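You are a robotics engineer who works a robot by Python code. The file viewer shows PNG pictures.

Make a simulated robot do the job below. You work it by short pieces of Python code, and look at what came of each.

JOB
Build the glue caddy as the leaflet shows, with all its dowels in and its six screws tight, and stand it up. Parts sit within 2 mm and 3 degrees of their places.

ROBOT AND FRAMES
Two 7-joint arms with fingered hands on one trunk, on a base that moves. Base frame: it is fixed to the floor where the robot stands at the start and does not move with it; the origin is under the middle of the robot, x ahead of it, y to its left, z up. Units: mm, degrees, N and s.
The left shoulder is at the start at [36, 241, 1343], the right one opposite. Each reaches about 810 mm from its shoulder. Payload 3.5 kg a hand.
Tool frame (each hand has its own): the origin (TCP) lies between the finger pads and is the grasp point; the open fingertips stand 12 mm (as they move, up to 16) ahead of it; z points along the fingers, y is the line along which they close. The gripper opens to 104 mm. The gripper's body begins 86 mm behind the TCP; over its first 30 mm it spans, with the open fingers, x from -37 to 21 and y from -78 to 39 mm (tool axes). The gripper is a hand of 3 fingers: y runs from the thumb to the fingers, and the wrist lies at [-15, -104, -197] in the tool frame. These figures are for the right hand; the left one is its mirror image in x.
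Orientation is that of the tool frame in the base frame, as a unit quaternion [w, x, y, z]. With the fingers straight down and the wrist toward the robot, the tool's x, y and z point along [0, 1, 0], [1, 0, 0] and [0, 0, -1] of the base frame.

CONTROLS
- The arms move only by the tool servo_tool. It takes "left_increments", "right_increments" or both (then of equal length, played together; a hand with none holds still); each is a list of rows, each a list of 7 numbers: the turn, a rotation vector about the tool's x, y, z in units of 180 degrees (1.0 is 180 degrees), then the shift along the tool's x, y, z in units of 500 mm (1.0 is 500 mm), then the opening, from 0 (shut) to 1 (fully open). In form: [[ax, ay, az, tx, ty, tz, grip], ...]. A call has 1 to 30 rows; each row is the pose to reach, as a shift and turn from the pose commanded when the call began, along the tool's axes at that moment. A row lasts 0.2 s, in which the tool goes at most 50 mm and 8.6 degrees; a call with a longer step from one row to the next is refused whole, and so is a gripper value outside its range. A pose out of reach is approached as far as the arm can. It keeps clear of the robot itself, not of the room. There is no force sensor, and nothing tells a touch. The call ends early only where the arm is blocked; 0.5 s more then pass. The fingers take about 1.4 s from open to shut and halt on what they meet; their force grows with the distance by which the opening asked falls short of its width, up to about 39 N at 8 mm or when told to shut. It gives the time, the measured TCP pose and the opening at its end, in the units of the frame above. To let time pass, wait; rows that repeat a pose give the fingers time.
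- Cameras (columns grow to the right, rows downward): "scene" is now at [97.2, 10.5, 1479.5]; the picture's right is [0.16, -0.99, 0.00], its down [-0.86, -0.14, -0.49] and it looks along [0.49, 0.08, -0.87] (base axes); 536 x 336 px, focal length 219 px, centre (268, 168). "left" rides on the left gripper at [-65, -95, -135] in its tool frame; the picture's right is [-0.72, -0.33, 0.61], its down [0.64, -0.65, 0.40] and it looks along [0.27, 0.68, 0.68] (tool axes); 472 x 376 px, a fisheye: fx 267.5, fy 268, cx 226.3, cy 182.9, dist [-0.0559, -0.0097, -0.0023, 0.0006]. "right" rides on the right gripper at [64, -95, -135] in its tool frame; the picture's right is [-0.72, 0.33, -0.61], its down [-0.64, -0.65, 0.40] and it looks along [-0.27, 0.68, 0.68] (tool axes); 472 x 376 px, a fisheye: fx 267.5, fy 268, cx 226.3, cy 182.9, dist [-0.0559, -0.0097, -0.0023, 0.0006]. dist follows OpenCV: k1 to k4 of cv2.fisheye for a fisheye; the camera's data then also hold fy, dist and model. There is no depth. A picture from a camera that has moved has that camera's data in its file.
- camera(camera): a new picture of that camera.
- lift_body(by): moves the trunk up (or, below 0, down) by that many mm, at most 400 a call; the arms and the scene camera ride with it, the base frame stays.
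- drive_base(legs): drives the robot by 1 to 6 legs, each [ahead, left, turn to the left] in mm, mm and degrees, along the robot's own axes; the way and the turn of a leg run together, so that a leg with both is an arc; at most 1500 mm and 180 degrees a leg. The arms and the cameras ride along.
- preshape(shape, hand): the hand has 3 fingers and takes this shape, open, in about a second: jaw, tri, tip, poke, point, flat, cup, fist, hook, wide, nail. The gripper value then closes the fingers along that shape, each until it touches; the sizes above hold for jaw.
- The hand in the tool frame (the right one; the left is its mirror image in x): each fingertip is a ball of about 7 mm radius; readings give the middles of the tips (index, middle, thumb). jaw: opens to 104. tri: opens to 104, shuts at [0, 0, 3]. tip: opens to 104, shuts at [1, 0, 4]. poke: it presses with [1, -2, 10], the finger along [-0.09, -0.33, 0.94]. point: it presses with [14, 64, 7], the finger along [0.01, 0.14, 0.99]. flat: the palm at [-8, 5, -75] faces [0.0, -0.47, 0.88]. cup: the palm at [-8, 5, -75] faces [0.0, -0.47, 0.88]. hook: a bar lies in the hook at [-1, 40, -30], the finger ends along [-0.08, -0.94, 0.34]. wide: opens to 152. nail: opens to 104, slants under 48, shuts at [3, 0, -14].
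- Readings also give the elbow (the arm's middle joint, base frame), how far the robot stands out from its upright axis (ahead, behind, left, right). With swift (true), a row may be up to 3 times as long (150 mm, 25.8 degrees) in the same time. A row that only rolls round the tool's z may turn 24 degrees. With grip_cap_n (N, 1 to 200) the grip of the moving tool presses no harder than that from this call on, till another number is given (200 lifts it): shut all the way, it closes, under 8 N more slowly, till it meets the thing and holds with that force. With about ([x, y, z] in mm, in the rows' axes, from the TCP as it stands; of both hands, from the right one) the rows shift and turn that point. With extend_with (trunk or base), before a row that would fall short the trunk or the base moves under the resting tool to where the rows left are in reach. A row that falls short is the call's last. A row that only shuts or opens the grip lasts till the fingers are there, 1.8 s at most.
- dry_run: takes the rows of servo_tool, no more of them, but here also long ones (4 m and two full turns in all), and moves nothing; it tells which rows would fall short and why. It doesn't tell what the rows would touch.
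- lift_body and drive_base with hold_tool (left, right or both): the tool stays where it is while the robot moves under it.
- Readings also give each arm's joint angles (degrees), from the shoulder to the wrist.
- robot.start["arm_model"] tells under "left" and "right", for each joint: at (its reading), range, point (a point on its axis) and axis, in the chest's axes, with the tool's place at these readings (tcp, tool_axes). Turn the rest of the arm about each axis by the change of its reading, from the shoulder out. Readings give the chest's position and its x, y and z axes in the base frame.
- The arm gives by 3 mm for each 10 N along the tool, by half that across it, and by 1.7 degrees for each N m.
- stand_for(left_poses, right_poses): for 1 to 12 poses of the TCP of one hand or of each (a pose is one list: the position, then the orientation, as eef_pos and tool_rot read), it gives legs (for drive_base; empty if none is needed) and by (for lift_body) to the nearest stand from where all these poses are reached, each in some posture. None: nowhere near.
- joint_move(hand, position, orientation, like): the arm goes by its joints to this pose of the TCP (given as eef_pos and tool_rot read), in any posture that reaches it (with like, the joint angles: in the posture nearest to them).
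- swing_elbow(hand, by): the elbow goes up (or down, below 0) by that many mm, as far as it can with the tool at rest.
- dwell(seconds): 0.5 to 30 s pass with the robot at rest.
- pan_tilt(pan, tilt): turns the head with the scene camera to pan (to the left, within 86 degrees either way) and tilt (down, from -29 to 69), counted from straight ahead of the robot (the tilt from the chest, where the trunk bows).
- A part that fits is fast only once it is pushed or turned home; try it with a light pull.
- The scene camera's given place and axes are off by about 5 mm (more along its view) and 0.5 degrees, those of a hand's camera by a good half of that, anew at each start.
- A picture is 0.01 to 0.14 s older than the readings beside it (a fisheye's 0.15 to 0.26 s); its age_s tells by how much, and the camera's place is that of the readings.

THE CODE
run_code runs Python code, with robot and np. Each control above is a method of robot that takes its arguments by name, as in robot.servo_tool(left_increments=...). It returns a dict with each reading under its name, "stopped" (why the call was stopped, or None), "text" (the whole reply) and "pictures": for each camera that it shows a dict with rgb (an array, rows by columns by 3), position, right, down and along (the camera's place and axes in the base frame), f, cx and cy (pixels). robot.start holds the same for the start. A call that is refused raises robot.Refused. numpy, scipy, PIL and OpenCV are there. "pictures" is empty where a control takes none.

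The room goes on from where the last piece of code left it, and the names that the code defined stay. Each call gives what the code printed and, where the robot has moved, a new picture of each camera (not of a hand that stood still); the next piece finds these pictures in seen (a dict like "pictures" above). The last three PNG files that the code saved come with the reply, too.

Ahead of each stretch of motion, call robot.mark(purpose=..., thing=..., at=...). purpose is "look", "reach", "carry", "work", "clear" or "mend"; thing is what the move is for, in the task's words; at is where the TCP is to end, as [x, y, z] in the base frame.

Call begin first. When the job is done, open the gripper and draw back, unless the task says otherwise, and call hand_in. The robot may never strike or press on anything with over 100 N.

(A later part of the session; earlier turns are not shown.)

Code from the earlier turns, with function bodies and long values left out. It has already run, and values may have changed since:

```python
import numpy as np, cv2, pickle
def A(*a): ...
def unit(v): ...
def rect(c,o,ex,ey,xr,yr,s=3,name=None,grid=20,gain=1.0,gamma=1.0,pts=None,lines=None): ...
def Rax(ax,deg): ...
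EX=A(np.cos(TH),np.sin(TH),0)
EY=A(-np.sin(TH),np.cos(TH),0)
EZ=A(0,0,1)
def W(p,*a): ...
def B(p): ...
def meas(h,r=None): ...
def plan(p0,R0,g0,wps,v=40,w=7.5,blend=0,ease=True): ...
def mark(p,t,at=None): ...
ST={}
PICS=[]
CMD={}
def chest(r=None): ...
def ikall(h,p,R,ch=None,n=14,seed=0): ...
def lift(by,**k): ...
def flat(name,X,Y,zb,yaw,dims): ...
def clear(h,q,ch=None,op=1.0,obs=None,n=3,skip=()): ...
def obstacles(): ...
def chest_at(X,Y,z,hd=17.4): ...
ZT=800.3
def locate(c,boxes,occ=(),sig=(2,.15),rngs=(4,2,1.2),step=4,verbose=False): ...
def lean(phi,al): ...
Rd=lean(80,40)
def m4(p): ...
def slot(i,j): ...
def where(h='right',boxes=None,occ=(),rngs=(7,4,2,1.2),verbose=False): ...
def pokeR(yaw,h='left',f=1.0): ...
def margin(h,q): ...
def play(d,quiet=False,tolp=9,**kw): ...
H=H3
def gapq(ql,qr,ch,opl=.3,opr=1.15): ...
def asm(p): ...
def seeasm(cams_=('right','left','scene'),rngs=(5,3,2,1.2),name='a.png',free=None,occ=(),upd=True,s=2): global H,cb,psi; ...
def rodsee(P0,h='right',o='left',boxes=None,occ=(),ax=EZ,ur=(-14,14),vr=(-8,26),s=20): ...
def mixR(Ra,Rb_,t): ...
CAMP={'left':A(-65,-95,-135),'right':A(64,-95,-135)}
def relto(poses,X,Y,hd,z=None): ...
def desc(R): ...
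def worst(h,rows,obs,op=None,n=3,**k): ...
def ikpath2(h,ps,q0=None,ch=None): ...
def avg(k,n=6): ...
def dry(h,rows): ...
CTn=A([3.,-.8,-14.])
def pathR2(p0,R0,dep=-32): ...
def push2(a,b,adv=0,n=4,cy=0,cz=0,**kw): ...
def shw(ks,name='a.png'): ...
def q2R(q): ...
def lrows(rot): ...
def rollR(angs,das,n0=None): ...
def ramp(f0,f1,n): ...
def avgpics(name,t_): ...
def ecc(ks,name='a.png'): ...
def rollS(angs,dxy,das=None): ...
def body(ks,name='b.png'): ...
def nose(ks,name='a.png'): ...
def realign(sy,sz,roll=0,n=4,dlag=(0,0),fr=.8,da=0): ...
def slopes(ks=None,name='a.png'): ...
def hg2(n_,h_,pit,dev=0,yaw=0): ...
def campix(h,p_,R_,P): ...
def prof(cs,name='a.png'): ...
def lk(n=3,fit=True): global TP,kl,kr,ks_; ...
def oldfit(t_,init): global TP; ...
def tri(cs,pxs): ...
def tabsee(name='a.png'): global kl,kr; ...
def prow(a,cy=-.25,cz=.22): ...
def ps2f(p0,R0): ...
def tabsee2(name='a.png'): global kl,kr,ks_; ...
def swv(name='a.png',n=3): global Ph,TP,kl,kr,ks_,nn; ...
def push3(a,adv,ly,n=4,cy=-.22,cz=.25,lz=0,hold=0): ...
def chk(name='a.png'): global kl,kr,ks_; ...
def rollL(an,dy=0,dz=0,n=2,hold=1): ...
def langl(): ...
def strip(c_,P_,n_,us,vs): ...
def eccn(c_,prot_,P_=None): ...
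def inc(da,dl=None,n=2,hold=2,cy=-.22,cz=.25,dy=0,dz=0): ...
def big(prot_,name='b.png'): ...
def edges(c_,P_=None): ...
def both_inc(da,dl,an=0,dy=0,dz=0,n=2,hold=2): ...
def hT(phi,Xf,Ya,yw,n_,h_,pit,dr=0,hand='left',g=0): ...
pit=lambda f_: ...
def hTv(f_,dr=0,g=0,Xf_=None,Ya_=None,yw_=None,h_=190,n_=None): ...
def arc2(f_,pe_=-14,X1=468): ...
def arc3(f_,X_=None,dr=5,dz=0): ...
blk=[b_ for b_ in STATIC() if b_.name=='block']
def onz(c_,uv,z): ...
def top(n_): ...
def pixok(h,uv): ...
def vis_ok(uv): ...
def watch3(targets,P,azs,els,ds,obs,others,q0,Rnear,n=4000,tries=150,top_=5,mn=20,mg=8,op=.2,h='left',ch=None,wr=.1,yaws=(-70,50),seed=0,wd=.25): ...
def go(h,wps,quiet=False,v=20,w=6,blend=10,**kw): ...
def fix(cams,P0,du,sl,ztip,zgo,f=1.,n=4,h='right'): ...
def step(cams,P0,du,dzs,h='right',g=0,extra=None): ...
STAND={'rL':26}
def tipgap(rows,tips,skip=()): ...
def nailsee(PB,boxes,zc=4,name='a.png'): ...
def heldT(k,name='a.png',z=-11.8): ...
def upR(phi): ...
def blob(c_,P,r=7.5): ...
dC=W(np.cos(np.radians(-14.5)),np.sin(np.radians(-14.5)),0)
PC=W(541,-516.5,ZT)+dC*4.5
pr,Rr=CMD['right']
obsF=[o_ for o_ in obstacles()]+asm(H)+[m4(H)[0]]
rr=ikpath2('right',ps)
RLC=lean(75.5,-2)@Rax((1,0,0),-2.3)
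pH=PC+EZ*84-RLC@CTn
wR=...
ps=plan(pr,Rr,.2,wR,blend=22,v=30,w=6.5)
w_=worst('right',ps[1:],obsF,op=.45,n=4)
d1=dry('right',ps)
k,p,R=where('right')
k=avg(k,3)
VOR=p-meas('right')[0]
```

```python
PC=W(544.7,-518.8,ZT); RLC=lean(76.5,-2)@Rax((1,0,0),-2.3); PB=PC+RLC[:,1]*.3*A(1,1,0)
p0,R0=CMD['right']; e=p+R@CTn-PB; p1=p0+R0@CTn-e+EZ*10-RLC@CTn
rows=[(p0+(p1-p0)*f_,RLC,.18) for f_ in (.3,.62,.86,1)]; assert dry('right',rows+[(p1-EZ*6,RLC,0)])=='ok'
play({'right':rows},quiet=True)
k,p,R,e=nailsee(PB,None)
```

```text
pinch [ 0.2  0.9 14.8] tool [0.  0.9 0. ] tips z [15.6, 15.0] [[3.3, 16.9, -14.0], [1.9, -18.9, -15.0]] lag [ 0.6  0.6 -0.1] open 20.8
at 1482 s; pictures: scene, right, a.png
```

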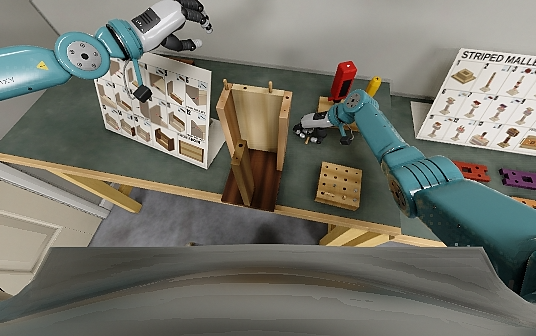

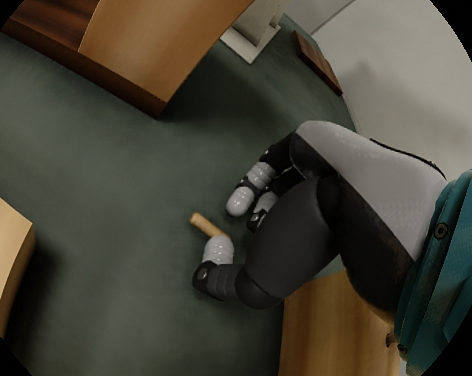

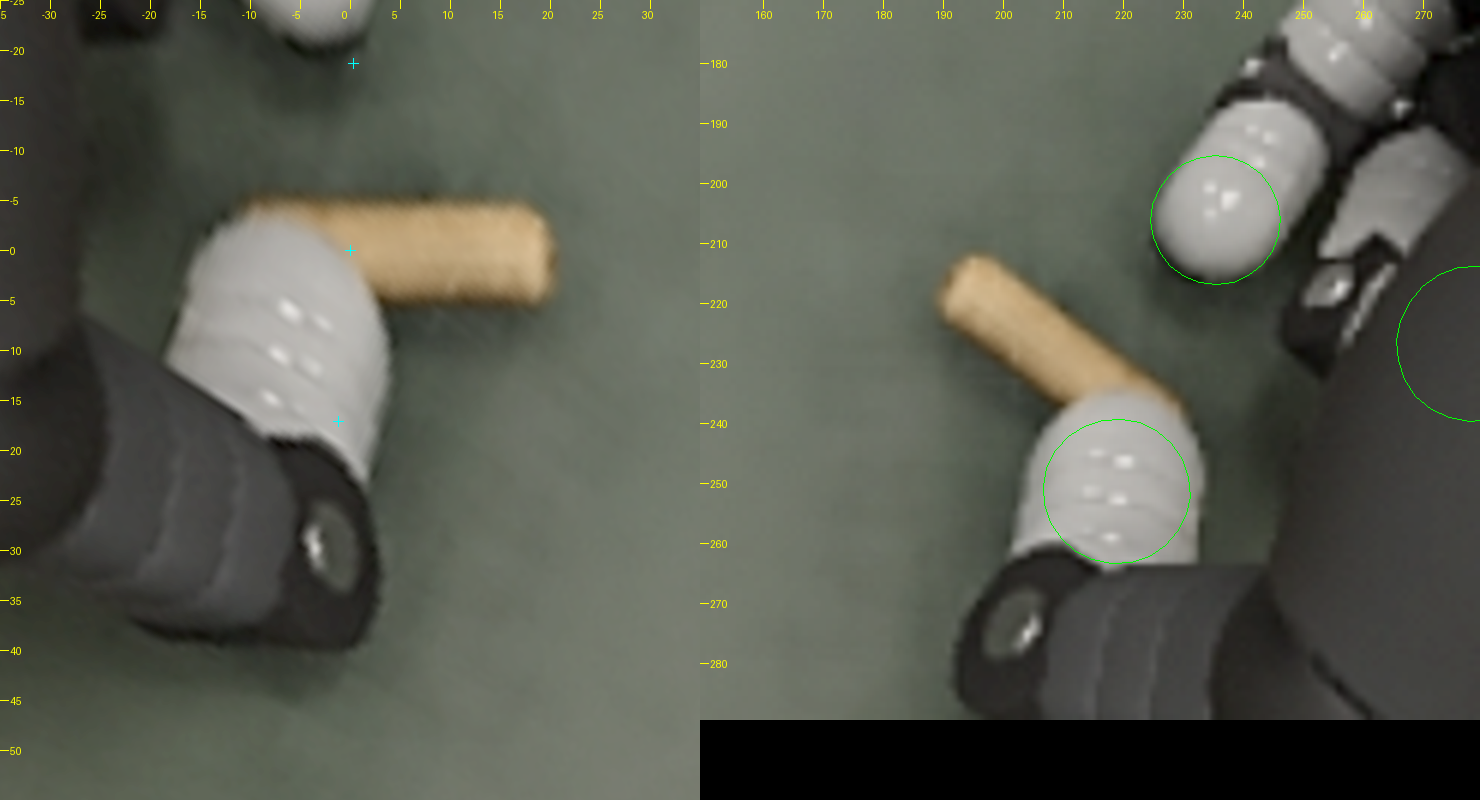

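```python
p0,R0=CMD['right']; p1=p0-e*A(.7,.7,0)-EZ*9.6
play({'right':[(p0+(p1-p0)*f_,R0,.18) for f_ in (.4,.72,.92,1)]},quiet=True)
k,p,R,e=nailsee(PB,None)
```

```text
pinch [ 1.3 -0.2  4.8] tool [-1.3  0.1 -0. ] tips z [5.5, 6.4] [[3.3, 16.9, -14.0], [3.2, -17.4, -16.2]] lag [0.1 1.3 3.1] open 20.1
at 1483 s; pictures: scene, right, a.png
```

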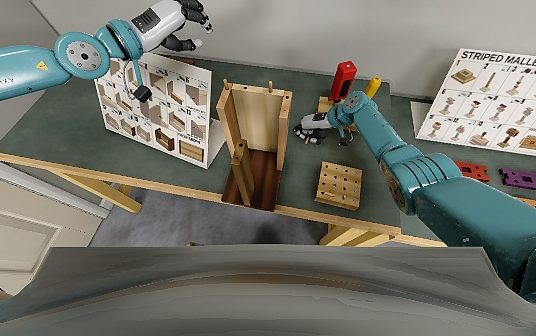

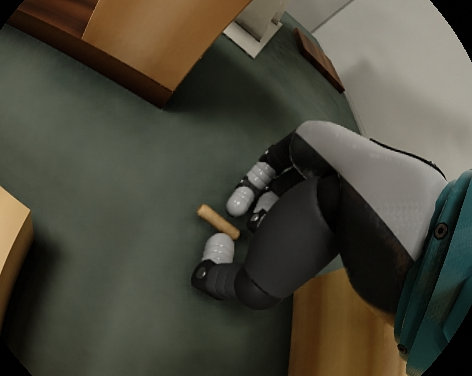

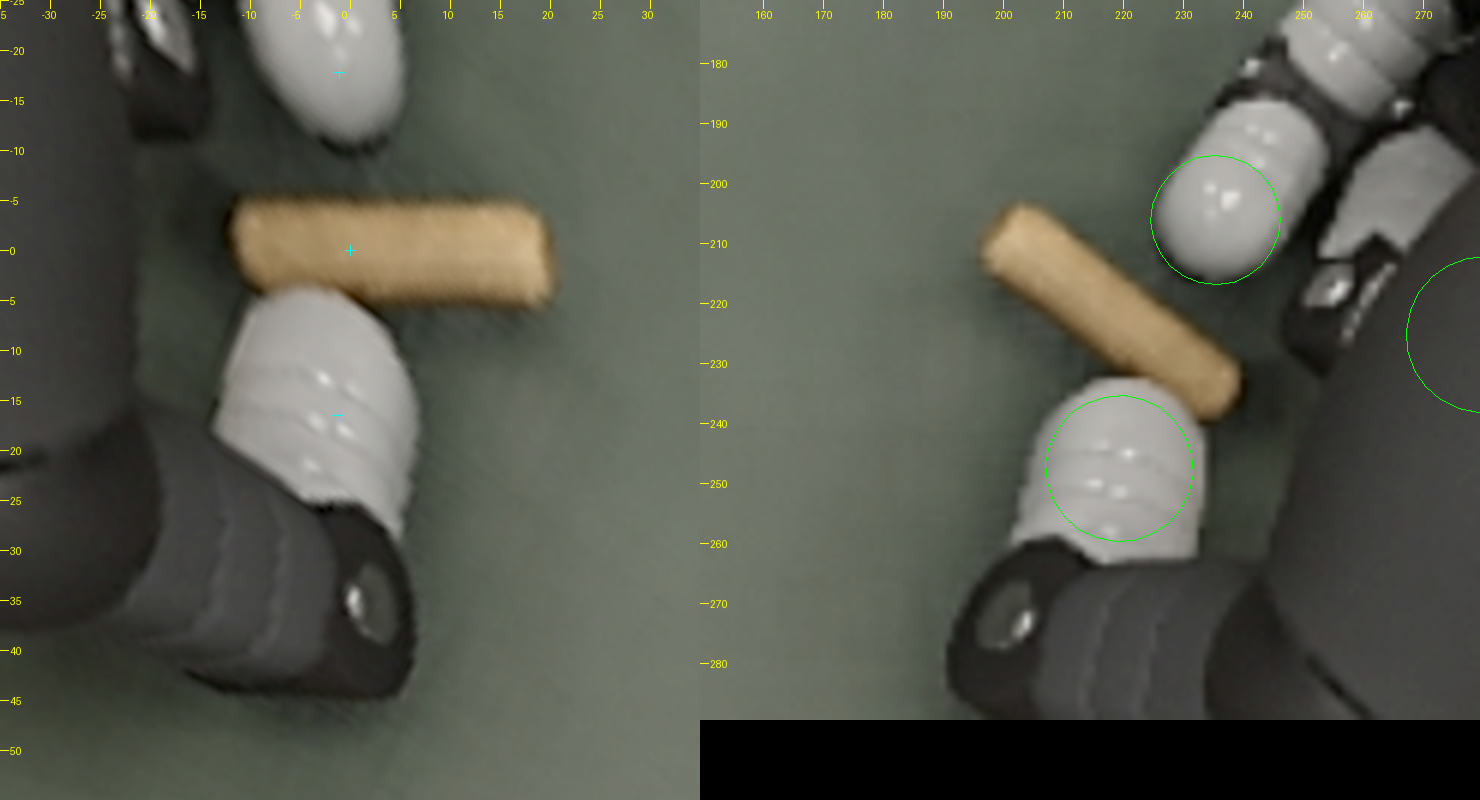

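```python
p0,R0=CMD['right']; p1=p0+EZ*2.0
play({'right':[(p1,R0,.18)]+[(p1,R0,0)]*5},quiet=True,grip_cap_n=5); print(ST['r']['right_opening'],ST['r']['right_fingertips'],B(meas('right')[0]-p1))
assert 1<ST['r']['right_opening']<8
mark('carry','dowel',p1+EZ*20)
play({'right':[(p1+EZ*z,R0,0) for z in (3,9,15,19)]},quiet=True)
k,p,R=where('right'); k=avg(k,2); print(ST['r']['right_opening'],ST['r']['right_fingertips']); heldT(k)
```

```text
8.5 [[4.5, 9.6, -14.6], [-8.4, -2.7, -56.7], [3.0, -10.5, -16.9]] [0.03 0.71 0.55]
Traceback (most recent call last):
  File "code832", line 3, in <module>
    assert 1<ST['r']['right_opening']<8
           ^^^^^^^^^^^^^^^^^^^^^^^^^^^^
AssertionError
at 1485 s; pictures: scene, right
```

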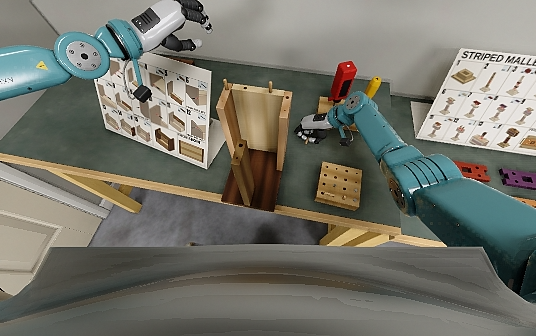

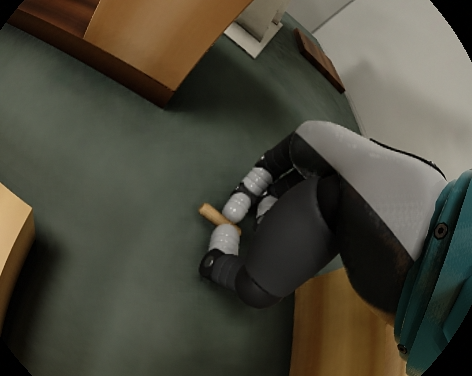

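```python
p1=CMD['right'][0]+EZ*.8
play({'right':[(p1,R0,0)]*3},quiet=True); print(ST['r']['right_opening'],ST['r']['right_fingertips'],B(meas('right')[0]-p1))
mark('carry','dowel',p1+EZ*20)
play({'right':[(p1+EZ*z,R0,0) for z in (1.5,4,8,11)]},quiet=True)
k,p,R=where('right'); k=avg(k,2); print(ST['r']['right_opening'],ST['r']['right_fingertips']); heldT(k)
```

```text
6.8 [[3.5, 8.3, -14.7], [-8.4, -2.7, -56.7], [2.7, -9.3, -16.2]] [0.09 0.9  0.05]
4.8 [[3.4, 8.9, -13.5], [-8.4, -2.7, -56.7], [2.7, -9.3, -16.2]]
at 1487 s; pictures: scene, right, a.png
```

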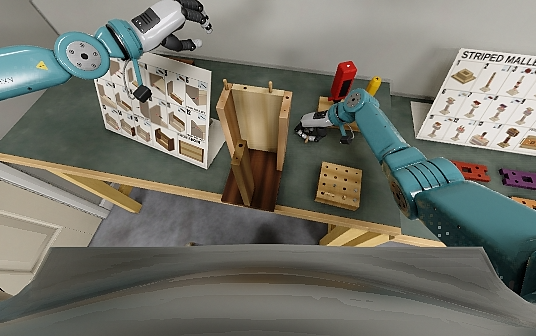

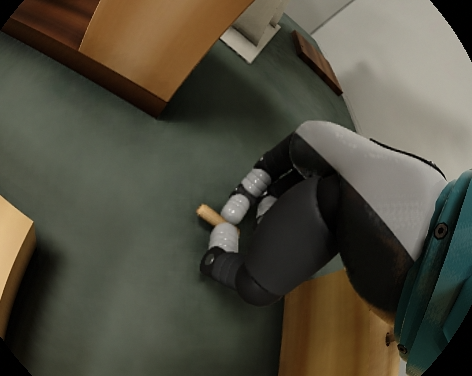

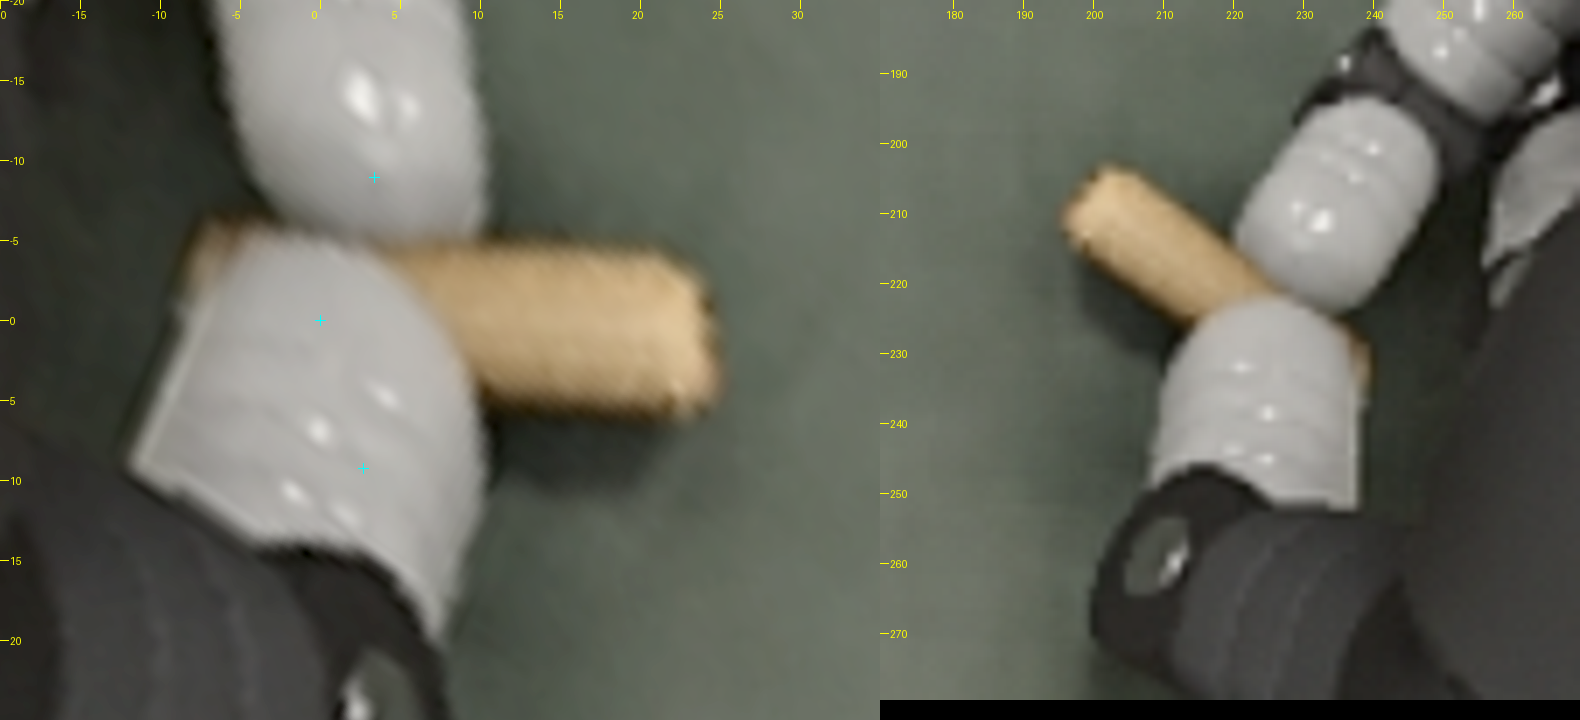

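```python
dd=unit(A(.995,-.035,.08)); ROD=(A(3,.2,-12.)+dd*21,-dd)
P0=top('rR'); VOR=p-meas('right')[0]; pr,Rr=CMD['right']; opts=[]
for phi in (100,110,120,130):
    Ri=upR(phi); pe=P0+EZ*14-Ri@ROD[0]
    wR=[(pr+EZ*30,Rr,0),(W(520,-545,980),mixR(Rr,Ri,.3),0),(W(482,-520,1095),mixR(Rr,Ri,.8),0),(pe+EZ*12-EY*22-EX*5,Ri,0),(pe,Ri,0)]
    ps=plan(pr,Rr,0,wR,blend=25,v=26,w=6); rr=ikpath2('right',ps+[(pe-EZ*18,Ri,0)]); w_=worst('right',ps[2:],obsF,op=.3); d1=dry('right',ps+[(pe-EZ*18,Ri,0)])
    print(phi,len(ps),w_,d1,rr[-1][0].round(),min(round(margin('right',r_[0])) for r_ in rr),tipgap(ps,[(3,9,-14),(3,35,-19),(3,-35,-20)])); opts.append((ps,pe))
```

```text
100 21 (np.float64(0.1), 10, [(16, 'palm', 'railR'), (22, 'fing', 'railR'), (24, 'thumb', 'railR')]) ok [ 26.  32. -53. 126. -18. -35. -33.] 10 16.2
110 21 (np.float64(0.1), 13, [(21, 'palm', 'railR'), (23, 'fing', 'railR'), (24, 'thumb', 'railR')]) ok [ 29.  38. -53. 124.  -3. -23. -40.] 13 22.0
120 21 (np.float64(0.1), 17, [(22, 'fing', 'railR'), (24, 'thumb', 'railR'), (28, 'palm', 'railR')]) ok [ 38.  45. -61. 119.  11.  -9. -45.] 17 27.8
130 22 (np.float64(0.1), 23, [(22, 'fing', 'railR'), (24, 'thumb', 'railR'), (34, 'thumb', 'bottom')]) ok [  21.   31.  -30.  114.   90.  -34. -134.] 23 29.9
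at 1487 s; pictures: scene
```

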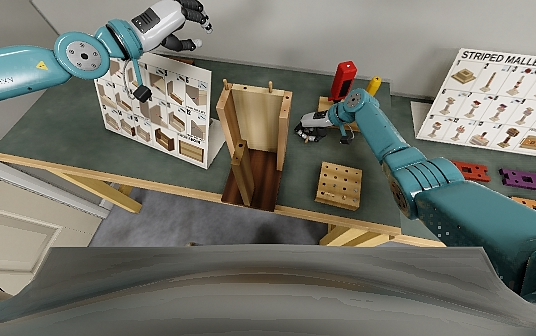

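```python
ps,pe=opts[1]
mark('carry','dowel',pe)
play({'right':ps})
cams=seeasm(name=None,free=dict(AX=3,AY=3,Aa=2)); P0=top('rR')
k,cl,tip,d=rodsee(P0,vr=(-8,50),s=14); print(blob(cl,P0))
```

```text
right bench [ 472.79 -436.88 1105.9 ] off [1.35 2.56 0.58] ang [-0.1  -0.14 -0.05] open 4.4 q [14.7, 22.1, -30.9, 125.3, 31.8, -32.6, -88.6] elbow [ 168. -804. 1015.]
t 1491.4 robot bench [ -12.77 -490.84] head 28.5 chest z 1291.5 stopped None
AX=374.75(0.58) AY=-371.52(0.50) Aa=-0.24(0.11)
resid [(2014, 125, 0.25), (2015, 141, 0.2), (2016, 323, 0.17)]
pred tip [-2.42 -1.51 16.42] dir [ 0. -0.  1.] vis-cmd [-1.97 -1.04  2.43] open 4.4 [[3.4, 8.9, -13.5], [2.7, -9.3, -16.2]]
right u [-0.84 -0.54  0.  ] cam [  84.67 -131.37  -16.72]
left u [ 0.91 -0.41  0.  ] cam [107.7  238.25  81.98]
[-0.11 -0.25]
at 1491 s; pictures: scene, right, b.png
```

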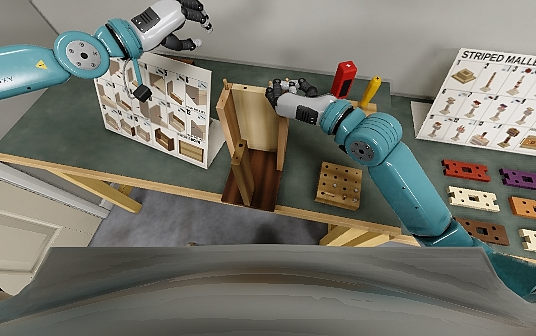

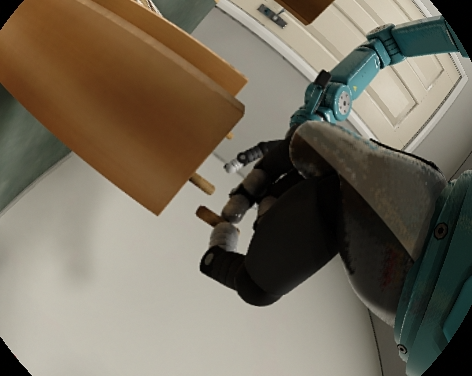

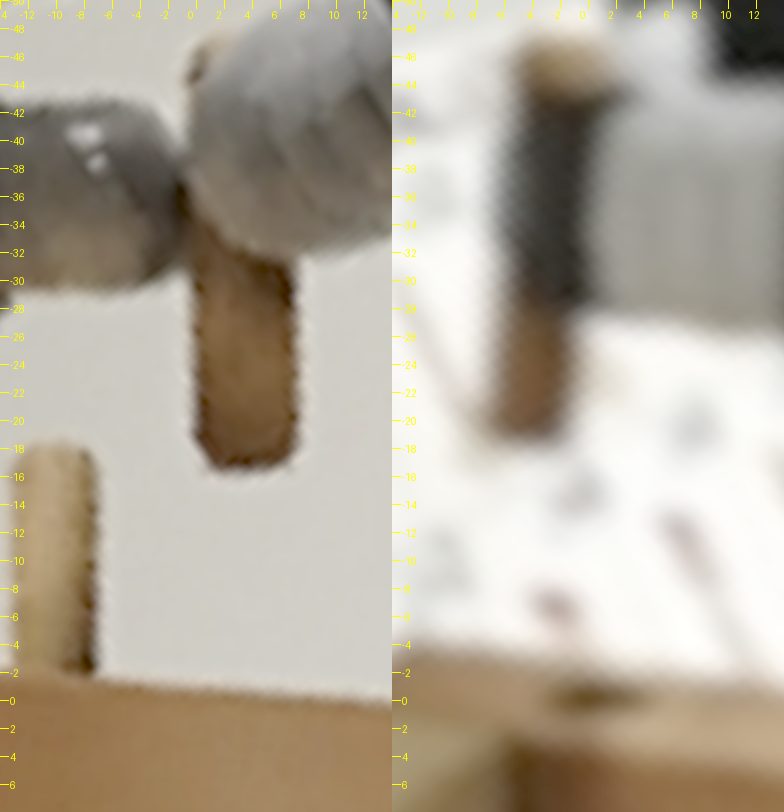

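```python
rows=fix((k,cl),P0,(3.5,-4.7),(-.015,.09),16.5,3.5); assert dry('right',rows)=='ok'
play({'right':rows+[rows[-1]]},quiet=True)
k,cl,tip,d=rodsee(P0,vr=(-8,40),s=16)
```

```text
err [-4.7  0.9  0. ] slope [ 0.07 -0.07  0.  ] move [  2.6   2.  -13.5]
pred tip [2.1  1.79 3.6 ] dir [-0.07  0.07  0.99] vis-cmd [-1.63  1.92  1.92] open 4.4 [[3.4, 8.9, -13.5], [2.7, -9.3, -16.2]]
right u [-0.82 -0.57  0.  ] cam [  90.85 -130.04  -13.48]
left u [ 0.91 -0.41  0.  ] cam [107.76 238.29  82.12]
at 1493 s; pictures: scene, right, b.png
```

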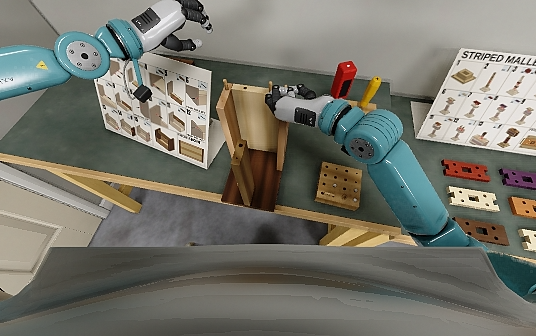

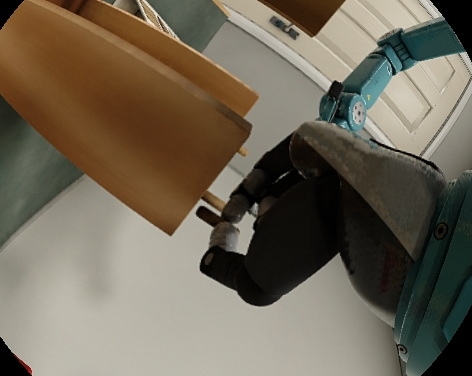

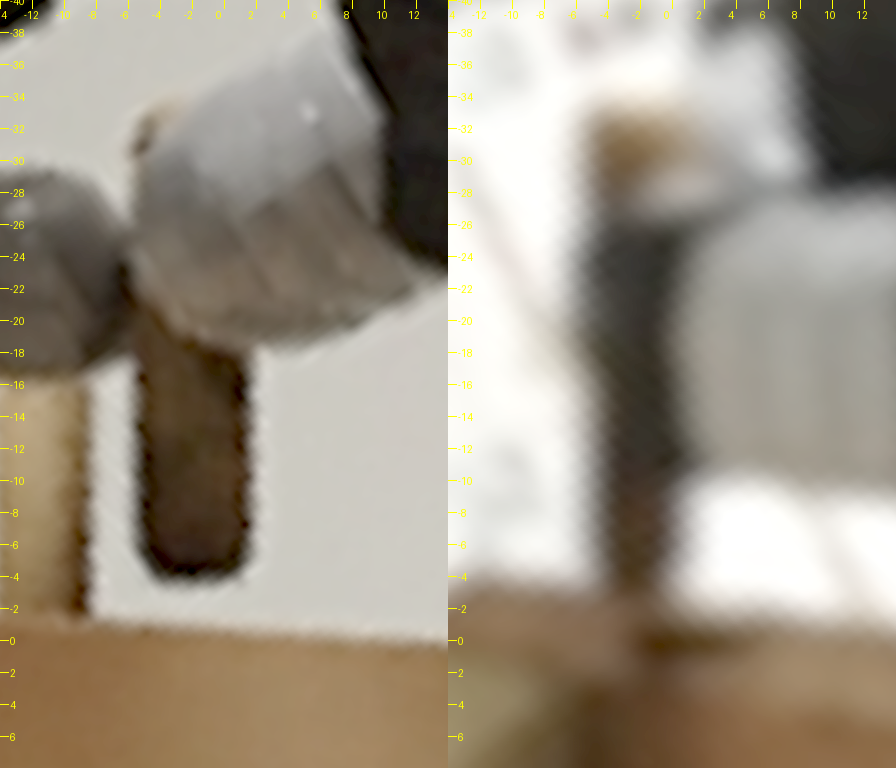

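```python
step((k,cl),P0,(-1.8,-2.2),(.5,1,1))
k,cl,tip,d=rodsee(P0,vr=(-8,40),s=16)
```

```text
asked [ 0.6 -4.  -0. ] moved [-1.  -3.  -2.9] lag [-1.1  1.9 -1.8]
pred tip [ 3.28 -1.62  0.59] dir [-0.07  0.08  0.99] vis-cmd [-1.1   2.55 -0.13] open 4.3 [[3.4, 8.9, -13.5], [2.2, -8.1, -16.5]]
right u [-0.82 -0.57  0.  ] cam [  92.   -133.5   -16.16]
left u [ 0.91 -0.41  0.  ] cam [107.85 238.05  82.22]
at 1493 s; pictures: scene, right, b.png
```

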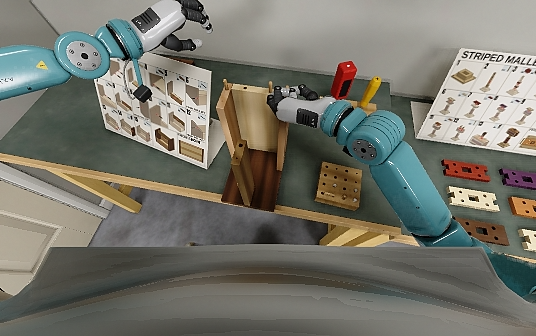

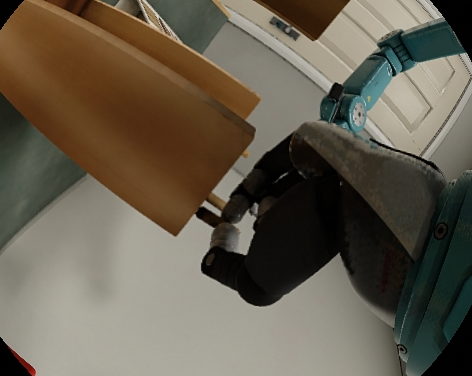

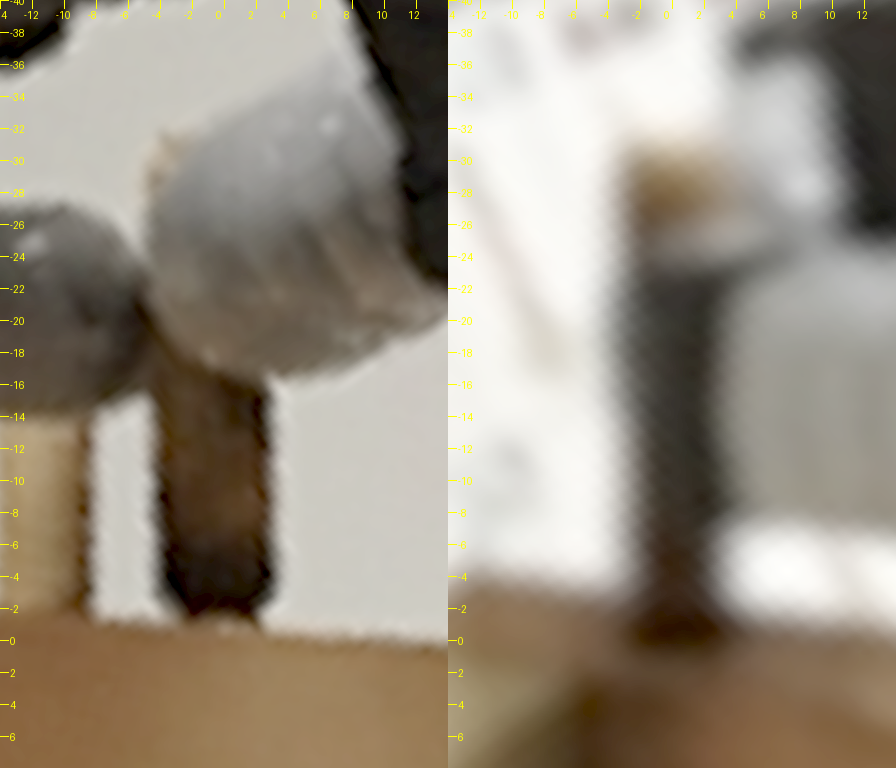

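```python
mark('work','dowel',CMD['right'][0]-EZ*6)
step((k,cl),P0,(-.3,0),(1.2,2.6,4))
k,cl,tip,d=rodsee(P0,vr=(-8,40),s=16)
```

```text
asked [-0.1 -0.3 -0. ] moved [ 1.  -0.3 -4.1] lag [ 0.1  1.9 -1.9]
pred tip [ 3.48 -3.13 -1.66] dir [-0.07  0.08  0.99] vis-cmd [-0.75  1.34  1.63] open 3.8 [[3.4, 8.9, -13.5], [2.2, -8.1, -16.5]]
right u [-0.83 -0.56  0.  ] cam [  92.26 -134.96  -18.54]
left u [ 0.91 -0.41  0.  ] cam [107.93 238.04  82.11]
at 1494 s; pictures: scene, right, b.png
```

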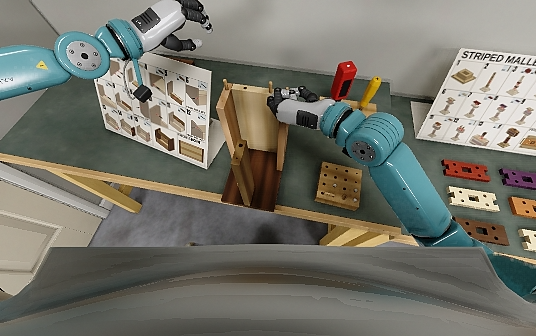

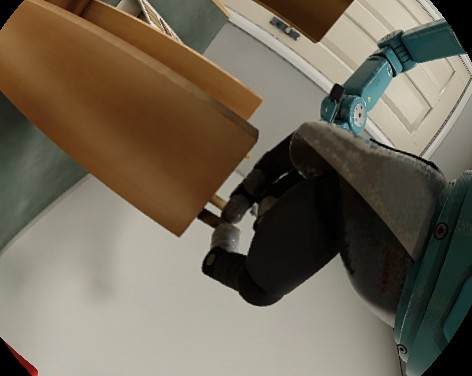

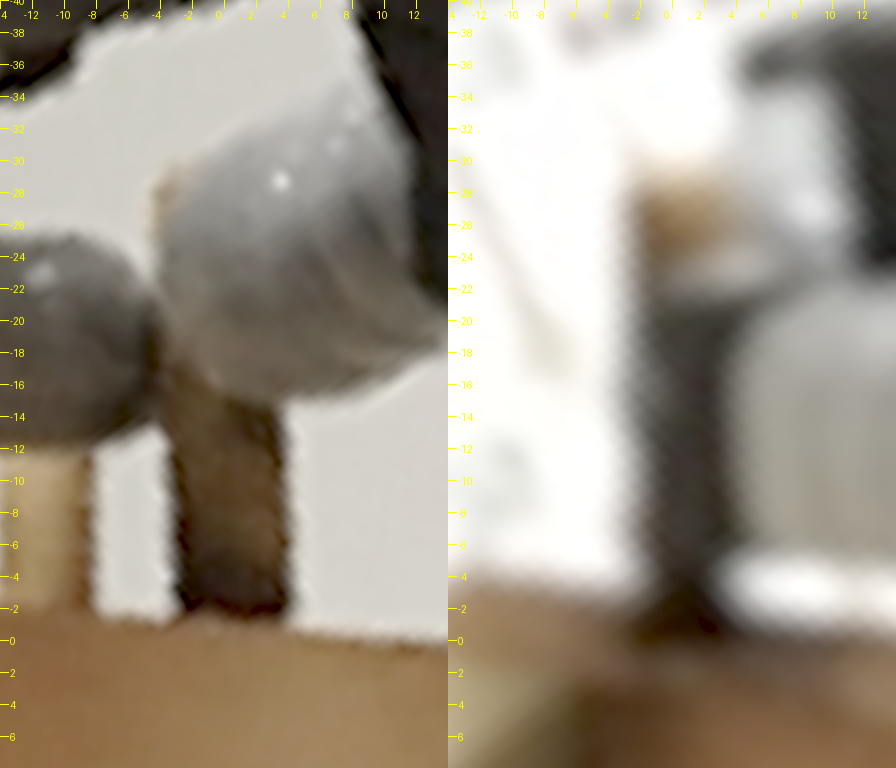

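```python
step((k,cl),P0,(.55,.5),(.3,1.5,3))
k,cl,tip,d=rodsee(P0,vr=(-8,40),s=16)
```

```text
asked [-0.1  1.1 -0. ] moved [ 0.3 -0.1 -0.6] lag [0.5 0.8 0.5]
pred tip [ 3.27 -2.09 -3.71] dir [-0.07  0.07  0.99] vis-cmd [-0.85  1.29  2.61] open 3.2 [[4.3, 7.7, -14.1], [1.7, -9.5, -14.6]]
right u [-0.82 -0.57  0.  ] cam [  92.07 -133.87  -20.87]
left u [ 0.91 -0.41  0.  ] cam [107.76 237.55  82.12]
at 1495 s; pictures: scene, b.png
```

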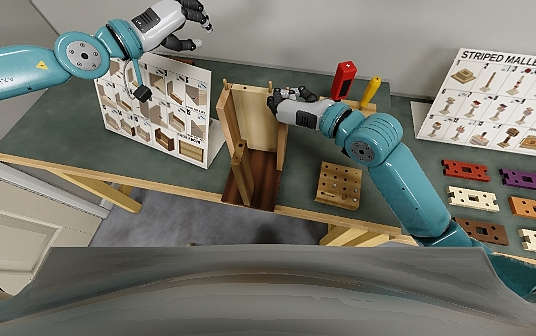

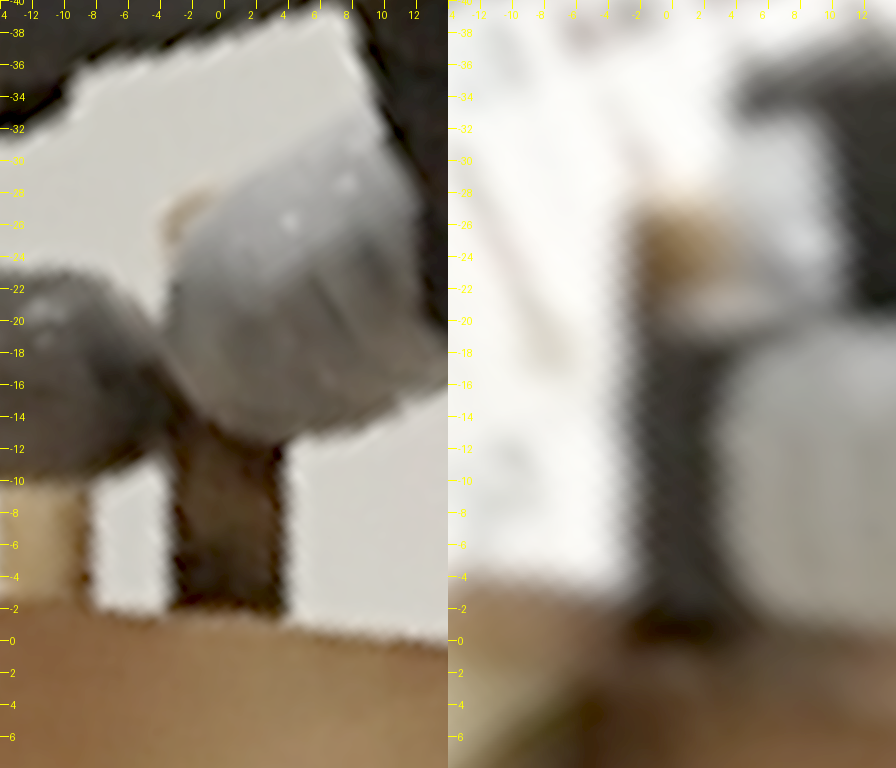

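```python
step((k,cl),P0,(0,0),(1.5,3))
k,cl,tip,d=rodsee(P0,vr=(-8,40),s=16)
```

```text
asked [ 0.  0. -0.] moved [-0.5 -0.5 -1. ] lag [-0.   0.3  2.5]
pred tip [ 3.31 -1.95 -6.14] dir [-0.07  0.07  0.99] vis-cmd [-0.75  1.36  3.24] open 3.5 [[4.3, 7.7, -14.1], [1.8, -10.4, -16.2]]
right u [-0.82 -0.57  0.  ] cam [  92.03 -133.69  -23.98]
left u [ 0.91 -0.41  0.  ] cam [105.61 234.96  81.01]
at 1496 s; pictures: scene, b.png
```

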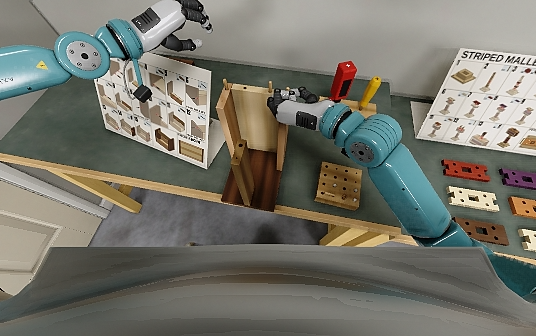

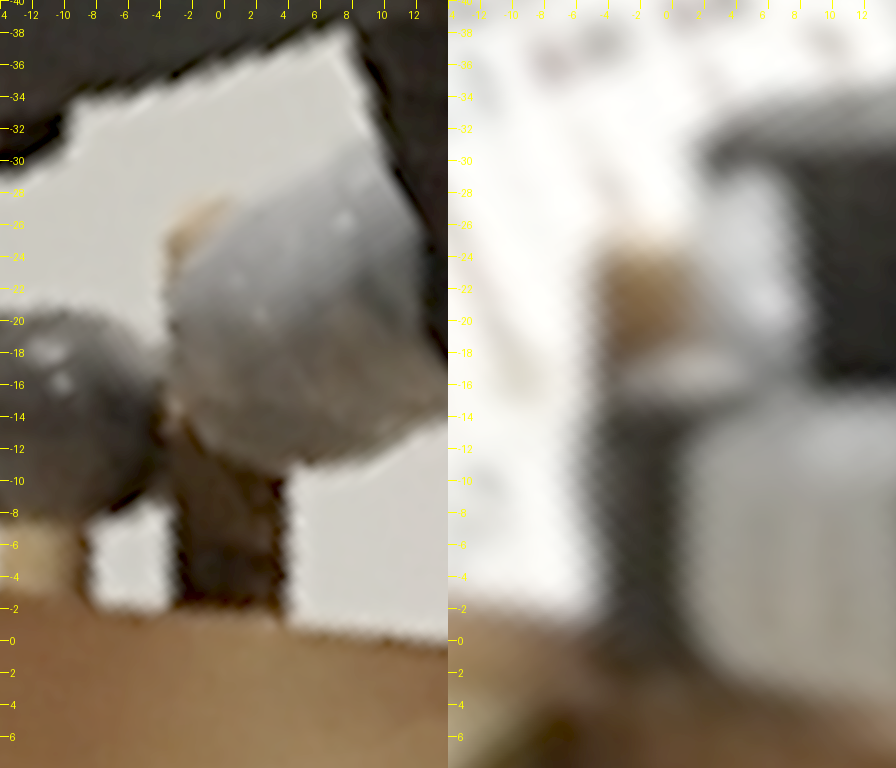

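```python
p0,R0=CMD['right']; pm=p0+EZ*2.5
mark('clear','dowel',pm+EZ*40)
play({'right':[(pm,R0,.1),(pm,R0,.18),(pm+EZ*1,R0,.2),(pm+EZ*4-R0[:,2]*5,R0,.2),(pm+EZ*10-R0[:,2]*18,R0,.2)]},quiet=True)
k,cl,tip,d=rodsee(P0,vr=(-8,40),s=12); STAND['rR']=27
iL=[i for i,c_ in enumerate(PICS) if c_['name']=='right' and abs(c_['t']-1465)<.8][-1]; kA=locate(PICS[iL],blk)
rect(kA,W(345,-595,839.6),-EY,EX,(-25,45),(-25,35),14,grid=5,gamma=.7,name='a.png',pts=[slot(i,j)+EZ*4 for i in range(2) for j in range(3)])
Rh=lean(160,84); oth=[ikall('right',p_,R_,chest(),n=2)[0][1] for p_,R_ in [(top('hd')+EZ*15+Rh[:,2]*12,Rh),(top('bL')+EZ*20,Rd),(top('rL')+EZ*10,pokeR(65,'right'))]]
obsS=obsF+[flat('d'+n_,*B(top(n_))[:2],1068,0,(8,8,27)) for n_ in ('rL','bL','bR','rR','hd')]
resw=watch3([top(n_)+EZ*8 for n_ in ('hd','bL')],top('hd')+EZ*6,(35,70),(14,36),(170,260),obsS,oth,A(ST['r']['left_joint angles']),CMD['left'][1],n=30000,tries=700,yaws=(-170,-40),mn=20)
```

```text
pred tip [19.42 -7.15  5.93] dir [-0.07  0.07  0.99] vis-cmd [-1.34  2.28 -0.2 ] open 21.9 [[3.6, 18.4, -14.2], [2.3, -18.9, -15.1]]
right u [-0.79 -0.61  0.  ] cam [ 108.15 -138.91  -11.74]
left u [ 0.91 -0.41  0.  ] cam [107.79 237.96  82.06]
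651
0 76 [ 390. -222. 1031.] y az -67 el -22 | z az -178 tilt 48 az 62 el 29 d 257 rot 95 25 (20, 'fing', 'railL') (24, 'palm', 'fing') [  91.   26. -109.   52.  -42.   90.  144.]
at 1498 s; pictures: scene, right, b.png, a.png
```

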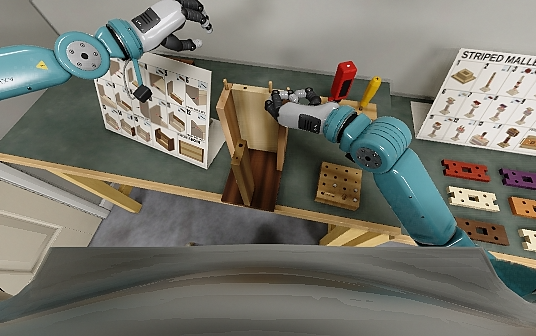

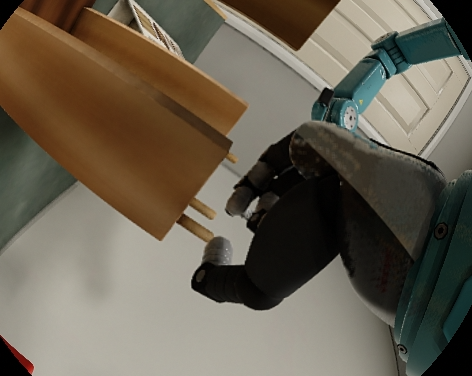

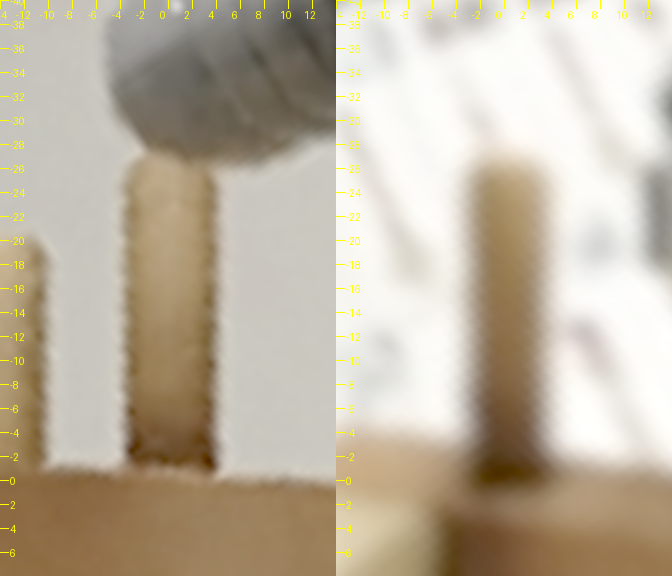

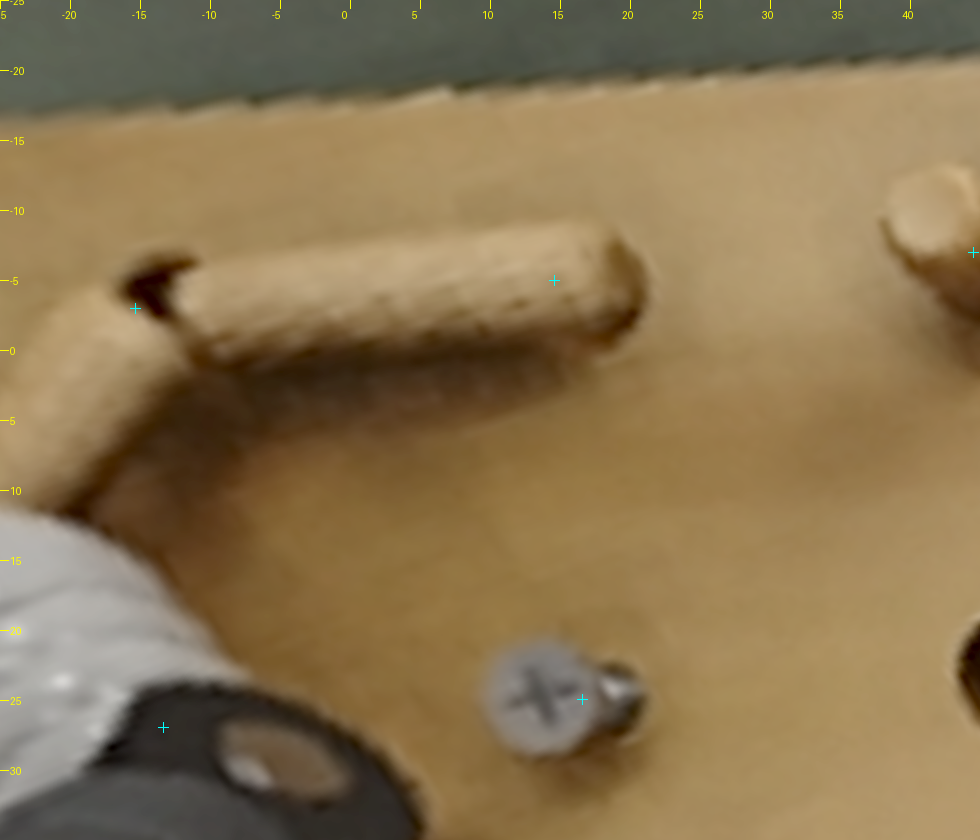

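```python
pl,Rl=CMD['left']; pl0=pl.copy()
for dv in ((-110,0,-10),(-125,5,-10),(-100,-10,-10)):
    p_=pl+W(*dv); rr=ikpath2('left',[(pl+(p_-pl)*f_,Rl,.2) for f_ in (.3,.6,1)]); cam=B(p_+Rl@CAMP['left']-top('hd'))
    print(dv,dry('left',[(p_,Rl,.2)]),rr[-1][0].round(),round(margin('left',rr[-1][0])),clear('left',rr[-1][0],None,.2,obsS,n=2),[campix('left',p_,Rl,top(n_))[0].round().tolist() for n_ in ('hd','bL')],round(np.degrees(np.arctan2(cam[1],cam[0]))),cam.round())
dd=unit(A(1,0,-.02)); ROD=(A(3,0,-12.)+dd*16,-dd)
for phi in (115,125,135,145):
    Ri=upR(phi); pe=top('hd')+EZ*0-Ri@ROD[0]; s_=ikall('right',pe,Ri,chest(),n=2); print(phi,[(round(x[0]),x[1].round().tolist()) for x in s_[:2]],gapq(rr[-1][0],s_[0][1],chest(),.2,.2)[0],dry('right',[(pe+EZ*20,Ri,0),(pe,Ri,0)]))
RLA=lean(5,-3)@Rax((1,0,0),-2.3); PA=W(341.1,-600.4,835.6); pr,Rr=CMD['right']; pH=PA+EZ*24-RLA@CTn
wR=[(pr+EZ*8-Rr[:,2]*22-EY*22,Rr,.2),(W(400,-545,1085),mixR(Rr,RLA,.25),.2),(W(355,-600,960),mixR(Rr,RLA,.85),.19),(pH+EZ*35,RLA,.18),(pH,RLA,.18)]
ps=plan(pr,Rr,.2,wR,blend=22,v=28,w=7); rr=ikpath2('right',ps); print(len(ps),worst('right',ps[1:],obsF,op=.45,n=4),dry('right',ps+[(pH-EZ*20,RLA,0)]),rr[-1][0].round(),[round(r_[0][5]) for r_ in rr],tipgap(ps,[(3,17,-14),(2,-19,-15),(3,40,-20),(3,-45,-20)]))
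```

```text
(-110, 0, -10) ok [ 66.  75. -80. 129. -40. -10. 100.] 15 [(84, 'thumb', 'railL'), (91, 'thumb', 'drL')] [[446.0, 95.0], [337.0, 201.0]] 113 [-72. 168.  73.]
(-125, 5, -10) ok [ 62.  79. -77. 131. -45. -10. 104.] 13 [(90, 'thumb', 'railL'), (102, 'fing', 'drL')] [[434.0, 102.0], [333.0, 202.0]] 117 [-87. 173.  73.]
(-100, -10, -10) ok [ 70.  73. -85. 128. -36. -12.  96.] 16 [(77, 'thumb', 'railL'), (78, 'thumb', 'drL')] [[454.0, 95.0], [338.0, 207.0]] 111 [-62. 158.  73.]
115 [(10, [-24.0, -13.0, -29.0, 133.0, 42.0, -43.0, -150.0]), (1, [-29.0, -22.0, -25.0, 133.0, -135.0, 50.0, 19.0])] (103, 'cam', 'fing') ('1 ', "the arm would meet the robot's body")
125 [(12, [-18.0, -11.0, -23.0, 132.0, 53.0, -54.0, -151.0]), (1, [-22.0, -22.0, -18.0, 132.0, -127.0, 64.0, 20.0])] (109, 'cam', 'fing') ok
135 [(14, [-11.0, -9.0, -19.0, 129.0, 63.0, -64.0, -151.0]), (1, [-15.0, -22.0, -12.0, 129.0, -121.0, 77.0, 21.0])] (115, 'cam', 'fing') ok
145 [(15, [-4.0, -8.0, -15.0, 125.0, 72.0, -74.0, -152.0]), (2, [-7.0, -21.0, -7.0, 125.0, -114.0, 88.0, 23.0])] (122, 'cam', 'fing') ok
23 (np.float64(26.3), 1, [(3, 'thumb', 'block'), (8, 'fing', 'block'), (25, 'fing', 'railR'), (45, 'palm', 'block')]) ('5, 6, 7, 8, 9, 10, 11, 12, 13, 14, 15, 16, 17, 18 ', 'joint 4 at its end (1 is at the shoulder)') [  6.  43. -54. 127. -10. -75.  74.] [-38, -35, -37, -39, -42, -61, -81, -88, -94, -98, -102, -103, -103, -102, -99, -97, -94, -92, -89, -85, -81, -77, -75] 23.7
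at 1498 s; pictures: scene
```

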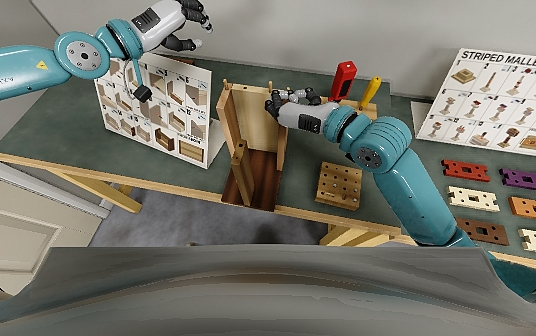

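```python
for cz in (1293,1350):
  ch=chest_at(-12.8,-490.8,cz,28.5)
  for nm,wR in dict(a=[(pr+EZ*6-Rr[:,2]*20-EY*30,Rr,.2),(W(470,-560,1060),mixR(Rr,RLA,.15),.2),(W(440,-590,930),mixR(Rr,RLA,.6),.19),(pH+EZ*38+EX*8,RLA,.18),(pH,RLA,.18)],
                    b=[(pr+EZ*6-Rr[:,2]*20-EY*30,Rr,.2),(W(450,-560,1050),lean(100,50),.2),(W(410,-590,920),lean(55,10),.19),(pH+EZ*32+EX*6,lean(12,-2),.18),(pH,RLA,.18)]).items():
    ps=plan(pr,Rr,.2,wR,blend=22,v=28,w=7.5); rr=ikpath2('right',ps,ch=ch)
    print(cz,nm,len(ps),round(max(r_[1] for r_ in rr),1),min(round(margin('right',r_[0])) for r_ in rr),rr[-1][0].round(),dry('right',relto(ps+[(pH-EZ*20,RLA,0)],-12.86,-490.81,28.5,cz)),min(clear('right',r_[0],ch,.45,obsS,n=1)[0] for r_ in rr[1:-4]))
```

```text
1293 a 23 0.2 7 [ -3.  37. -42. 127. -11. -73.  63.] ok (20, 'fing', 'railR')
1293 b 23 0.2 5 [ -3.  37. -42. 127. -11. -73.  63.] ok (20, 'fing', 'railR')
1350 a 23 0.2 17 [ -3.  35. -45. 114. -14. -63.  67.] ok (20, 'fing', 'railR')
1350 b 23 0.2 15 [ -3.  35. -45. 114. -14. -63.  67.] ok (20, 'fing', 'railR')
at 1498 s; pictures: scene
```

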